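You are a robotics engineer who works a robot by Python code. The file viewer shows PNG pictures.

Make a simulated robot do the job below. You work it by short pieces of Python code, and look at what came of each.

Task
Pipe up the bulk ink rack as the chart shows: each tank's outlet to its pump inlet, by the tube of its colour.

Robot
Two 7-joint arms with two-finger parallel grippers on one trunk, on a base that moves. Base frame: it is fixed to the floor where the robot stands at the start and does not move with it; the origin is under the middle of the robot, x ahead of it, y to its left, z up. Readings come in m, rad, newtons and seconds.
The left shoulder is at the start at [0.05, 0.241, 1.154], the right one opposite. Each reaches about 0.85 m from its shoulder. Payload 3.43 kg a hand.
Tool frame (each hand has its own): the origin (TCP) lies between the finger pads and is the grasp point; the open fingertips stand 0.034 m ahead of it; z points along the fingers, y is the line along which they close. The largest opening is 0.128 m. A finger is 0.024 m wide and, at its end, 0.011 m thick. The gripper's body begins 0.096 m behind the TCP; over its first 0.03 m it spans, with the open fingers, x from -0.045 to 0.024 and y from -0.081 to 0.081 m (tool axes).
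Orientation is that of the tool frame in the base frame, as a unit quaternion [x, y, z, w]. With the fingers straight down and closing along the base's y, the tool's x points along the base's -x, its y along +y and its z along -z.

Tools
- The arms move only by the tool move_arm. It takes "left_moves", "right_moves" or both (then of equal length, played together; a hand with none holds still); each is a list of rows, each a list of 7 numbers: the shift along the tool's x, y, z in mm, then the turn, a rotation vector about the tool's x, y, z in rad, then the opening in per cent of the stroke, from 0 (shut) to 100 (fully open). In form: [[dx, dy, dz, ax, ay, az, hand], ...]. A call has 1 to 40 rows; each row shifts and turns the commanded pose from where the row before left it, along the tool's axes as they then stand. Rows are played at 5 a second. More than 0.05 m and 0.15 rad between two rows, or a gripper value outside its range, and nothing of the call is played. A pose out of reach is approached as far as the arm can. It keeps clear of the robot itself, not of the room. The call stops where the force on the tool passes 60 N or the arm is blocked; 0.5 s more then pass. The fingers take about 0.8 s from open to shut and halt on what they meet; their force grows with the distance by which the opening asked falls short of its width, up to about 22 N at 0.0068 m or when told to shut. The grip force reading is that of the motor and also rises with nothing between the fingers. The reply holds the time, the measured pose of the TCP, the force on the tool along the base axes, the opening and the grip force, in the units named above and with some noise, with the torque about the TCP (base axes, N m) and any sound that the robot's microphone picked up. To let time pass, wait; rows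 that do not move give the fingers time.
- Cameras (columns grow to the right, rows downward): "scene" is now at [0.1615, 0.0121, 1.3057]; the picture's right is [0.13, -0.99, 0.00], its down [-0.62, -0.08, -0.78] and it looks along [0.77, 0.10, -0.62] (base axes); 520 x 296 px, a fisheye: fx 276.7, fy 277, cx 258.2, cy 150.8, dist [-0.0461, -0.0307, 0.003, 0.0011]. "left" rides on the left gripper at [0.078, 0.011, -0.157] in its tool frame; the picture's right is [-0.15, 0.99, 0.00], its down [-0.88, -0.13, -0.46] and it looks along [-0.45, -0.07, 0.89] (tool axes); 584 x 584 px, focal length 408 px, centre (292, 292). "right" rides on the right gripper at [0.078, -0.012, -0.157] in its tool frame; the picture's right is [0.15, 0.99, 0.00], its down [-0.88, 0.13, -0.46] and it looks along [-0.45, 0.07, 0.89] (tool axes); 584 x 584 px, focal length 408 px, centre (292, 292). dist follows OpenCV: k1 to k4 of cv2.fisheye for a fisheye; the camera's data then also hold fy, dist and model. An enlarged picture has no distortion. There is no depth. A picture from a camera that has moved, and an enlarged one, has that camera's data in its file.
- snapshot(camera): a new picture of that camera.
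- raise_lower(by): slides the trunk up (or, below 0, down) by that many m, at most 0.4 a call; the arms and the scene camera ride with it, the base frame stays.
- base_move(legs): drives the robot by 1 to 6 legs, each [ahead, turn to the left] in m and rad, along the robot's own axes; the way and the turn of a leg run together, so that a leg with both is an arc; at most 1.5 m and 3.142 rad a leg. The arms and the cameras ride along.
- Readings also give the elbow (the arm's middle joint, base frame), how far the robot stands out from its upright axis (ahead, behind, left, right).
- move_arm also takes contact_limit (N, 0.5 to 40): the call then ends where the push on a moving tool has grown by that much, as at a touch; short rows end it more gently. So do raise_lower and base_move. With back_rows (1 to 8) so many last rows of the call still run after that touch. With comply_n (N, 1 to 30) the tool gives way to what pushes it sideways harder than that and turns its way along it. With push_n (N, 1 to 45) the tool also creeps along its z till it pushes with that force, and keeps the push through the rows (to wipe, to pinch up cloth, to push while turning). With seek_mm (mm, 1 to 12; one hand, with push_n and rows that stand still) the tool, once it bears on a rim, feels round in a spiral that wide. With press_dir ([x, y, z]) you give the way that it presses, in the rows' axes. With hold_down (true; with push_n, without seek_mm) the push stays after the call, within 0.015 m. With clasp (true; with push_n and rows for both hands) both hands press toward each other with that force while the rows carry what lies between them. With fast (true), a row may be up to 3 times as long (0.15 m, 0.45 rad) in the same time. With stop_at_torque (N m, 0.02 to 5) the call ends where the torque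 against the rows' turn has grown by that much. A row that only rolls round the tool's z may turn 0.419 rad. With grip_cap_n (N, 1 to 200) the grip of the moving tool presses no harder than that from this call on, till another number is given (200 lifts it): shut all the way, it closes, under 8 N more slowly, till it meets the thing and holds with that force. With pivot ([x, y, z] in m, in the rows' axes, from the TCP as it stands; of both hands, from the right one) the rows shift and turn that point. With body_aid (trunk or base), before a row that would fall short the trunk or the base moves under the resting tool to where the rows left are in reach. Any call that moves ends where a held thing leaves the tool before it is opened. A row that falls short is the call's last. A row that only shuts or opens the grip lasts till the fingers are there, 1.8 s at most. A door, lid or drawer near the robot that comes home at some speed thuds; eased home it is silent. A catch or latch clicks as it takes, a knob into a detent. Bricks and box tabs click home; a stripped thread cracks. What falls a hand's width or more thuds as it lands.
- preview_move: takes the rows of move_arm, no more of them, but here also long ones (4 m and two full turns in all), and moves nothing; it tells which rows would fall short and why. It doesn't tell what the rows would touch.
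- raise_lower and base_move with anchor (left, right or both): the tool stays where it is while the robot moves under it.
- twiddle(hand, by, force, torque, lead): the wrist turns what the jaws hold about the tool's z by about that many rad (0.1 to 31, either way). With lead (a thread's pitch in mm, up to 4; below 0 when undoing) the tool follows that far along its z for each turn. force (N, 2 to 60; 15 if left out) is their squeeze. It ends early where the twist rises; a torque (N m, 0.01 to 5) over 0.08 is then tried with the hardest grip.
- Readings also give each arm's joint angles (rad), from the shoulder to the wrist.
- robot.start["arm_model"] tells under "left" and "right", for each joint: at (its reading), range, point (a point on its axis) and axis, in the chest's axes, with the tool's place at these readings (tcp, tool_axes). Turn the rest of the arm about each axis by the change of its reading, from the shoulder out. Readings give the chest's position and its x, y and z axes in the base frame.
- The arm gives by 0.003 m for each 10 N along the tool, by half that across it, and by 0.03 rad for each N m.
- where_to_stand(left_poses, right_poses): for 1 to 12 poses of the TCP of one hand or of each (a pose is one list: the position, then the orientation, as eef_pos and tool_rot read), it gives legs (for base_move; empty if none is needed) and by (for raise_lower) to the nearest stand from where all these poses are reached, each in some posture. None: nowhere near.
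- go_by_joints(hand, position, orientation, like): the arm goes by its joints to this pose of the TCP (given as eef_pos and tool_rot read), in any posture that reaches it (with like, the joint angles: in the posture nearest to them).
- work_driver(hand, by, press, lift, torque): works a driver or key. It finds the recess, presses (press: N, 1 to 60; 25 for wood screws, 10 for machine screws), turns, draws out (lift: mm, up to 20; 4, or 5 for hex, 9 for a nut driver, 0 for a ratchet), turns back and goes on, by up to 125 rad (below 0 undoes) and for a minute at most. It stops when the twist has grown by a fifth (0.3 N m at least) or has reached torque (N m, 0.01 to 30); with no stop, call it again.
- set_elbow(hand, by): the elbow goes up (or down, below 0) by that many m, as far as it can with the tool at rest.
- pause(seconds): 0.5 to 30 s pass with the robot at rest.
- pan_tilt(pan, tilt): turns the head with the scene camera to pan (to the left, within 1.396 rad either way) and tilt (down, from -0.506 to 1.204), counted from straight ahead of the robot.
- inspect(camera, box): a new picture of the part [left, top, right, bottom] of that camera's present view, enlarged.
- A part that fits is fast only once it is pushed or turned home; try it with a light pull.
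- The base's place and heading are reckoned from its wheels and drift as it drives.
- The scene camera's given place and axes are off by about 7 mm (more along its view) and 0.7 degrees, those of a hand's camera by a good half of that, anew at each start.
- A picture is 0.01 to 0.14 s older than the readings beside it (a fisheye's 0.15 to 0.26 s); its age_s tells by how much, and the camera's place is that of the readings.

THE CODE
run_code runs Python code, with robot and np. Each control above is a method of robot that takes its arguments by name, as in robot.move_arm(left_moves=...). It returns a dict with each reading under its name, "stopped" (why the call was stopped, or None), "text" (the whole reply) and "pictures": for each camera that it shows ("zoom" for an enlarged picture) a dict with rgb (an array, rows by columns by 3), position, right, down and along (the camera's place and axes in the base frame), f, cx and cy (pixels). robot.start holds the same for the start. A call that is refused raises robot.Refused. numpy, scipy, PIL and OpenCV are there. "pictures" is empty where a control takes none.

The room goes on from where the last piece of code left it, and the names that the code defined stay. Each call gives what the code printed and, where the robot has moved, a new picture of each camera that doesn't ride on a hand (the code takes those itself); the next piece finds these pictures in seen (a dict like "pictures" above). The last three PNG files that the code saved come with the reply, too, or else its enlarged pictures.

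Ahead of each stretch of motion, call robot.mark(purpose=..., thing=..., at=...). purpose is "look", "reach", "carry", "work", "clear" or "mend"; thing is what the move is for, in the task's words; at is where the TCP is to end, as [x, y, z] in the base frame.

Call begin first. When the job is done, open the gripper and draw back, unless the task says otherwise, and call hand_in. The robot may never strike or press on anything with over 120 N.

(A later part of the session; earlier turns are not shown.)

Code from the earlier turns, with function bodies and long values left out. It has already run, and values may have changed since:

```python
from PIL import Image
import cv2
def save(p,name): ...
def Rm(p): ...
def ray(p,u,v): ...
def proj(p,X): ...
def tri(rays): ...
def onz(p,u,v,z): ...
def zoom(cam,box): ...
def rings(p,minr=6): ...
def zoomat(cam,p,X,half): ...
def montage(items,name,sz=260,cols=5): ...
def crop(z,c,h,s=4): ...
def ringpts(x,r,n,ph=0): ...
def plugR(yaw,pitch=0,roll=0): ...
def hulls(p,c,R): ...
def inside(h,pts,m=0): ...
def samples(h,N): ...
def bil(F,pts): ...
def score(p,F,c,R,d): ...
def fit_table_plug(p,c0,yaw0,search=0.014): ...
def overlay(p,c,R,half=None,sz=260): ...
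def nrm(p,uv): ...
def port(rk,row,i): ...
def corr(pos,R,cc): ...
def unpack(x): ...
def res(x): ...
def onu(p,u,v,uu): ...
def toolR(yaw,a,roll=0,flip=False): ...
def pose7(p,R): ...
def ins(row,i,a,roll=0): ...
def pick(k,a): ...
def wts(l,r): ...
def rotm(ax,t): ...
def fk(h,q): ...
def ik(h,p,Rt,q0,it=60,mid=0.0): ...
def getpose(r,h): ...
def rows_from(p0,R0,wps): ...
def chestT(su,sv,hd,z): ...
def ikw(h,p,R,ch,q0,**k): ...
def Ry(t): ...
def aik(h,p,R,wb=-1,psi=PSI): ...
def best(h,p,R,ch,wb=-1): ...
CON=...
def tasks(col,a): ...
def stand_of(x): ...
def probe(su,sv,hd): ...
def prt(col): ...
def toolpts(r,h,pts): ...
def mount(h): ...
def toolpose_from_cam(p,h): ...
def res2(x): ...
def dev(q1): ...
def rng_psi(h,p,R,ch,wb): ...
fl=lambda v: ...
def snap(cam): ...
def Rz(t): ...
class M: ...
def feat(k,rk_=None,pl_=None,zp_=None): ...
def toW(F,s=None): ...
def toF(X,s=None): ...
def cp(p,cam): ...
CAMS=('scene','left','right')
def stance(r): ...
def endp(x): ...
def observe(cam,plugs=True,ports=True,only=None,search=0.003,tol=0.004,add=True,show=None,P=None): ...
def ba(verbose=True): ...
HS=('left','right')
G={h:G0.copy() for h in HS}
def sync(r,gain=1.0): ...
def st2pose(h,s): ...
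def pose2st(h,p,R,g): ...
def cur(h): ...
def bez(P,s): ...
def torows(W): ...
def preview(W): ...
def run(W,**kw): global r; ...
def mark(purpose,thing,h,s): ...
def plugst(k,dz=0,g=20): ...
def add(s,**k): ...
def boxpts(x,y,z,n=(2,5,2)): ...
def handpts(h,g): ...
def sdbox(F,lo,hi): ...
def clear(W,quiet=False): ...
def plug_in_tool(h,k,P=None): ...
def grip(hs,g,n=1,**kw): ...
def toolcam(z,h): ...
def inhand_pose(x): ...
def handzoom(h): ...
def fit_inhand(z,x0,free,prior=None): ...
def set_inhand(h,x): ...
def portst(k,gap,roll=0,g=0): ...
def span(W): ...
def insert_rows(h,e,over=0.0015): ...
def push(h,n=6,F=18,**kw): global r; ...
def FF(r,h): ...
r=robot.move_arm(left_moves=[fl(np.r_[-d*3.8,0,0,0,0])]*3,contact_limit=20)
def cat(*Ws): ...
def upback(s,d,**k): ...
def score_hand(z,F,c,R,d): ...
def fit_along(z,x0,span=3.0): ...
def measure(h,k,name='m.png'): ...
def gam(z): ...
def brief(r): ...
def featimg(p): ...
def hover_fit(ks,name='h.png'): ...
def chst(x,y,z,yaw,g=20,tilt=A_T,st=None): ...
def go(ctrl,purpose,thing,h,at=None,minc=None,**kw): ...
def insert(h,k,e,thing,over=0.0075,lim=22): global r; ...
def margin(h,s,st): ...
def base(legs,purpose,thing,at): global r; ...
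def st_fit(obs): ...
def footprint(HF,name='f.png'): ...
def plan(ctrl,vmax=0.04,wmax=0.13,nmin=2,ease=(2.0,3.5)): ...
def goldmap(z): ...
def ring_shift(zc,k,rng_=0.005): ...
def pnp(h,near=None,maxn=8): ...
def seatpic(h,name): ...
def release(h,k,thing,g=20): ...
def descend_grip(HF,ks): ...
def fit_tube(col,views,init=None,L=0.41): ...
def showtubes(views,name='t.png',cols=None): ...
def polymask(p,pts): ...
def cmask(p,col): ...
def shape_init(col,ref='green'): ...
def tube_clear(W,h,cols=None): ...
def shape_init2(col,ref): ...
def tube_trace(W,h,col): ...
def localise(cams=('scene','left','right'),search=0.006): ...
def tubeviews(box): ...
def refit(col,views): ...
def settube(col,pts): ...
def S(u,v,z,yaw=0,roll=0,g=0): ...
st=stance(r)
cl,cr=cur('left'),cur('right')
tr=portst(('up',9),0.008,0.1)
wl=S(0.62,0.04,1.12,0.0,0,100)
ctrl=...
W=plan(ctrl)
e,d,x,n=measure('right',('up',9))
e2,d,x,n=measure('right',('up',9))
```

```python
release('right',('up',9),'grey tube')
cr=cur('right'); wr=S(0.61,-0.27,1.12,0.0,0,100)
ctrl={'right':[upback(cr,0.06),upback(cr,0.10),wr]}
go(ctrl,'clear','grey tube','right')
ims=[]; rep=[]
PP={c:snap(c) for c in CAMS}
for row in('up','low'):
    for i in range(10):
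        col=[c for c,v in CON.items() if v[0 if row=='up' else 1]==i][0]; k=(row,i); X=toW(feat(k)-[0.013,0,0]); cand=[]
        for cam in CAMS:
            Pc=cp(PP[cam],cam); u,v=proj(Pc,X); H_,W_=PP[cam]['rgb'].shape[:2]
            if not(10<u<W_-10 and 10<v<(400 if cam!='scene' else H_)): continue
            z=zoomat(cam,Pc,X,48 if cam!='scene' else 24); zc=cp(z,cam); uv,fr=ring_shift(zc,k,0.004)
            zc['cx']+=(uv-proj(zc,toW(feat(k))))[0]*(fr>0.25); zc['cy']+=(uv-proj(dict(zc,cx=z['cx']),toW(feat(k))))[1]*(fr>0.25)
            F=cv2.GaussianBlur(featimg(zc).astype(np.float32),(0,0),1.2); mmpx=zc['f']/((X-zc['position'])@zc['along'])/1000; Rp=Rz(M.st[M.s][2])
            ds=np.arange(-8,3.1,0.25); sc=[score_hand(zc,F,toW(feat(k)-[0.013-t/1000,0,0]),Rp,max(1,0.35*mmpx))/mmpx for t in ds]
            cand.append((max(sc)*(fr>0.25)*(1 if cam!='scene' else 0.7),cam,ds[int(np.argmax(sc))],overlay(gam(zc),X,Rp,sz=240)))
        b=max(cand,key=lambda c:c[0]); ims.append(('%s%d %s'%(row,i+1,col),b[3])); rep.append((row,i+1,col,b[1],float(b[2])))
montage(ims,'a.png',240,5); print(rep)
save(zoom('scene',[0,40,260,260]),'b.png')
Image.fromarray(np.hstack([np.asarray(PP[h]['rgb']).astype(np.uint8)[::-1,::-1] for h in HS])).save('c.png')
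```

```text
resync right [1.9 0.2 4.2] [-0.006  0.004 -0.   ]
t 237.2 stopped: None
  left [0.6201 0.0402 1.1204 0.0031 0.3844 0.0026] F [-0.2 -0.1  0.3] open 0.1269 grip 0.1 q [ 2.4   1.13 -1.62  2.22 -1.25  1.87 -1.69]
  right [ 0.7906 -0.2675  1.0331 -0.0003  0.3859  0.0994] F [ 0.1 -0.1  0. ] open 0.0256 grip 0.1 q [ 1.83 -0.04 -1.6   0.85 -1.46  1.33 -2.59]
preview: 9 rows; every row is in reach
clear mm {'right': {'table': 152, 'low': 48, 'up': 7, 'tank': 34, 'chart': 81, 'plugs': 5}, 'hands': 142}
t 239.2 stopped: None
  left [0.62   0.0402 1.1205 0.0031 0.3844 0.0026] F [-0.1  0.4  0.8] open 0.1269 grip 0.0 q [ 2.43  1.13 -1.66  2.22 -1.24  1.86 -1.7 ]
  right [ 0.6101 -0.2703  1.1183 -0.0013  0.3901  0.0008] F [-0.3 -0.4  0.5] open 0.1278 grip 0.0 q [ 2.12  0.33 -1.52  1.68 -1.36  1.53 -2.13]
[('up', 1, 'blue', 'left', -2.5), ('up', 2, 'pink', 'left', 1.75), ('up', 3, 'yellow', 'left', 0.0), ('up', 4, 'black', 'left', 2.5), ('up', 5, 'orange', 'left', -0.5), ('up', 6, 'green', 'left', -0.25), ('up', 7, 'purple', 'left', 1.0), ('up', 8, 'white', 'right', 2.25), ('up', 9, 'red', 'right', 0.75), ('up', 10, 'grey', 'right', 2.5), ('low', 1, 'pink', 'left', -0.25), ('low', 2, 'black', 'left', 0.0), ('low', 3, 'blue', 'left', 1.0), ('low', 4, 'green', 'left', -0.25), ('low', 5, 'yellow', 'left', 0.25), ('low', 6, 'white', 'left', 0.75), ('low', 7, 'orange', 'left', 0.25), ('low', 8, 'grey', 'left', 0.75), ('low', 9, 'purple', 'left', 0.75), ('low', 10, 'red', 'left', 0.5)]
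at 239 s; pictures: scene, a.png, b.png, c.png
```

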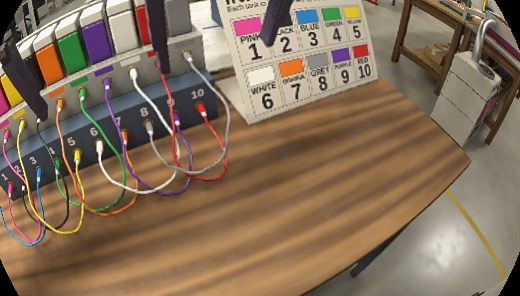

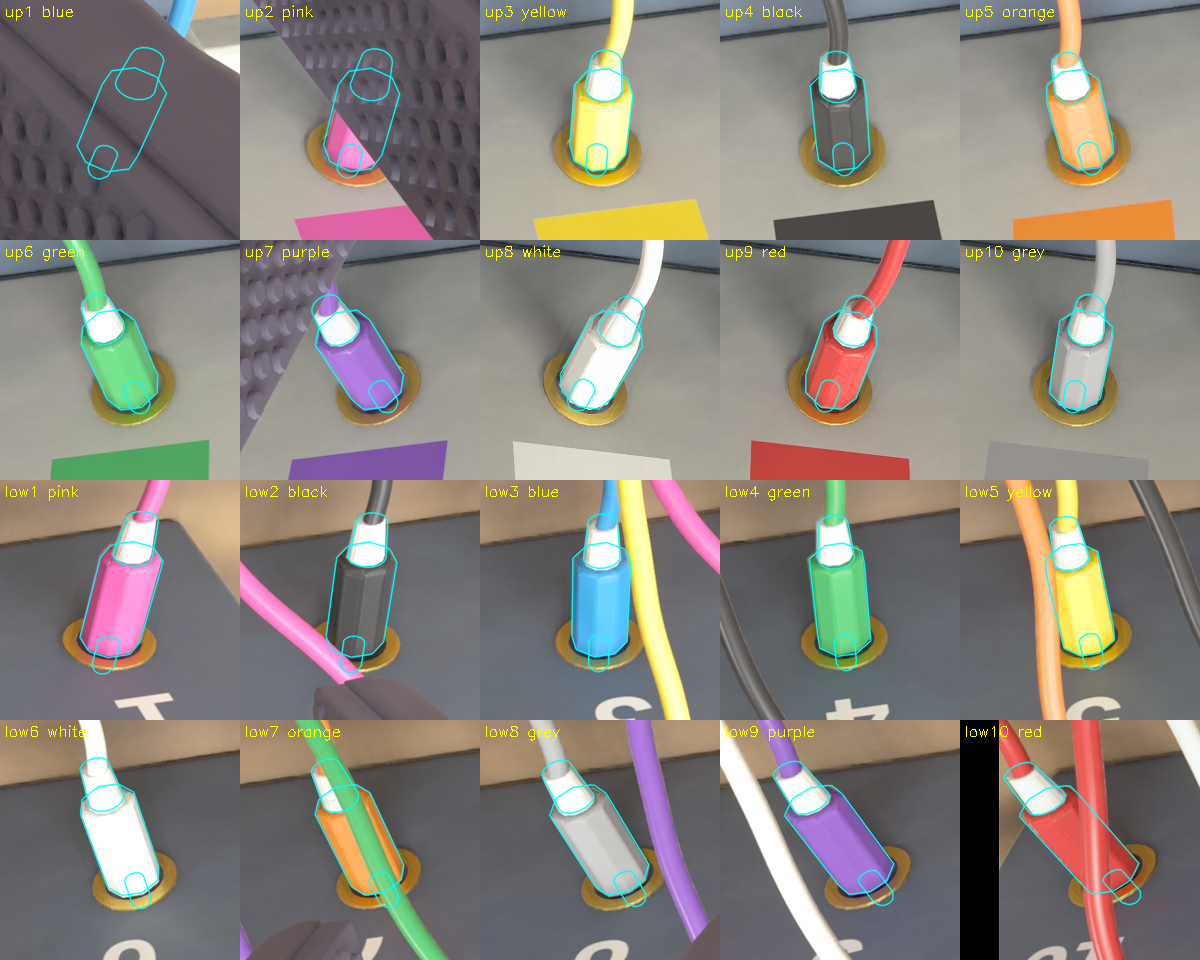

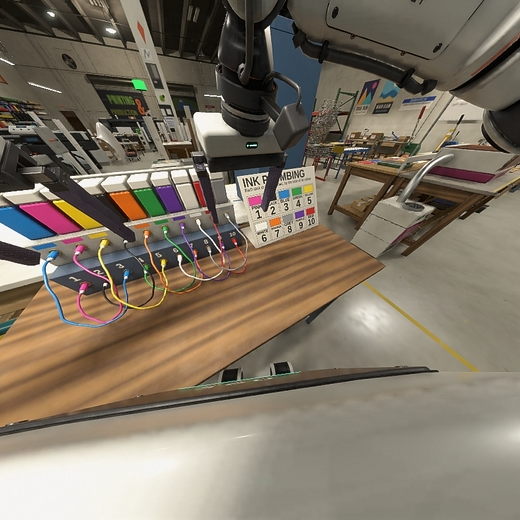

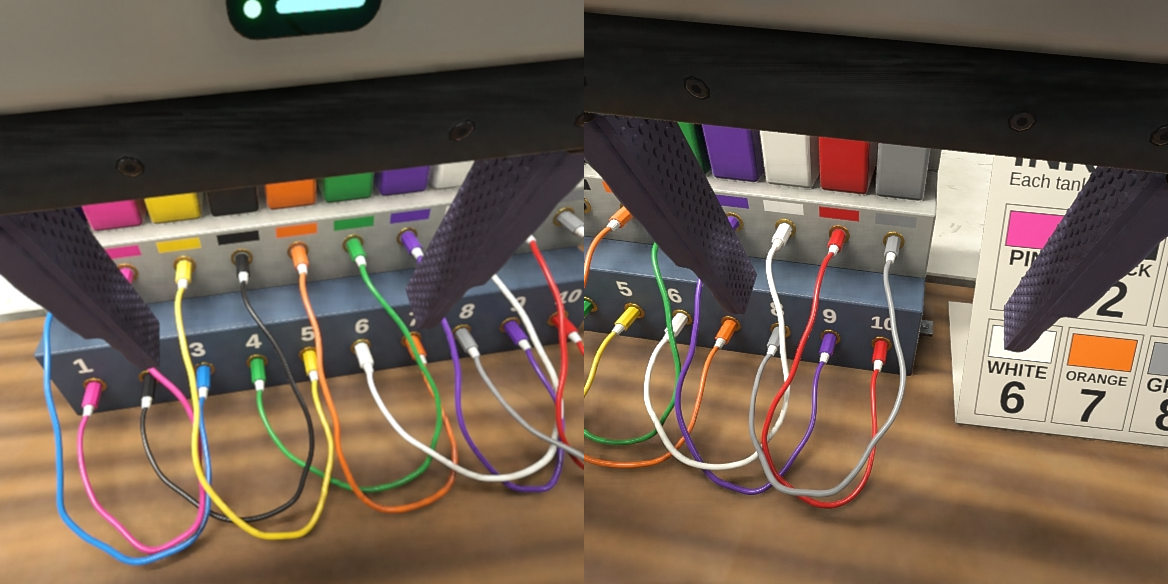

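```python
z=zoom('scene',[0,85,70,175]); zc=cp(z,'scene'); ims=[('scene',z['rgb'])]
for i,col in((0,'blue'),(1,'pink')):
    X=toW(feat(('up',i))-[0.013,0,0]); print(col,proj(zc,X)); ims.append((col,overlay(gam(zc),X,Rz(M.st[M.s][2]),sz=420)))
montage(ims,'a.png',420,3)
```

```text
blue [ -7.7483 323.075 ]
pink [128.666  291.7955]
at 239 s; pictures: a.png
```

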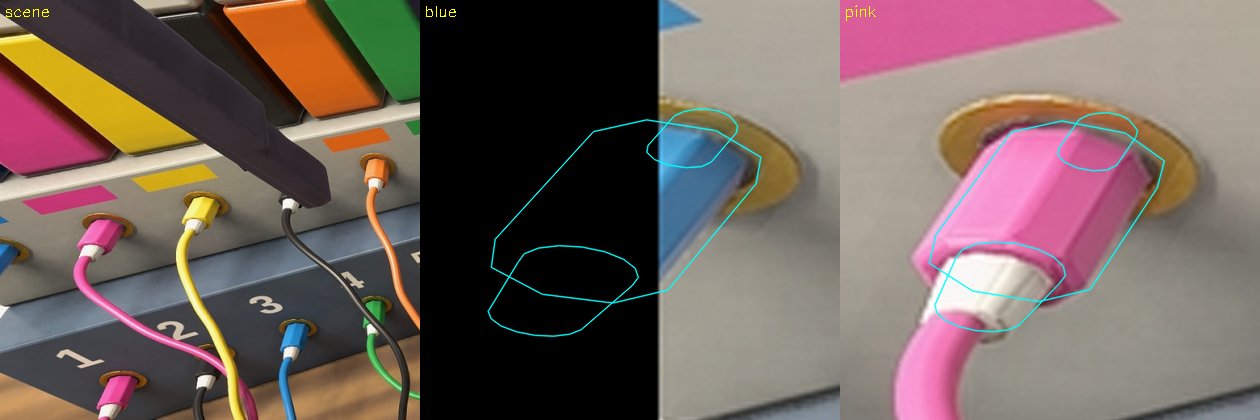

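Request:
hand_in()

```text
Handed in.
```

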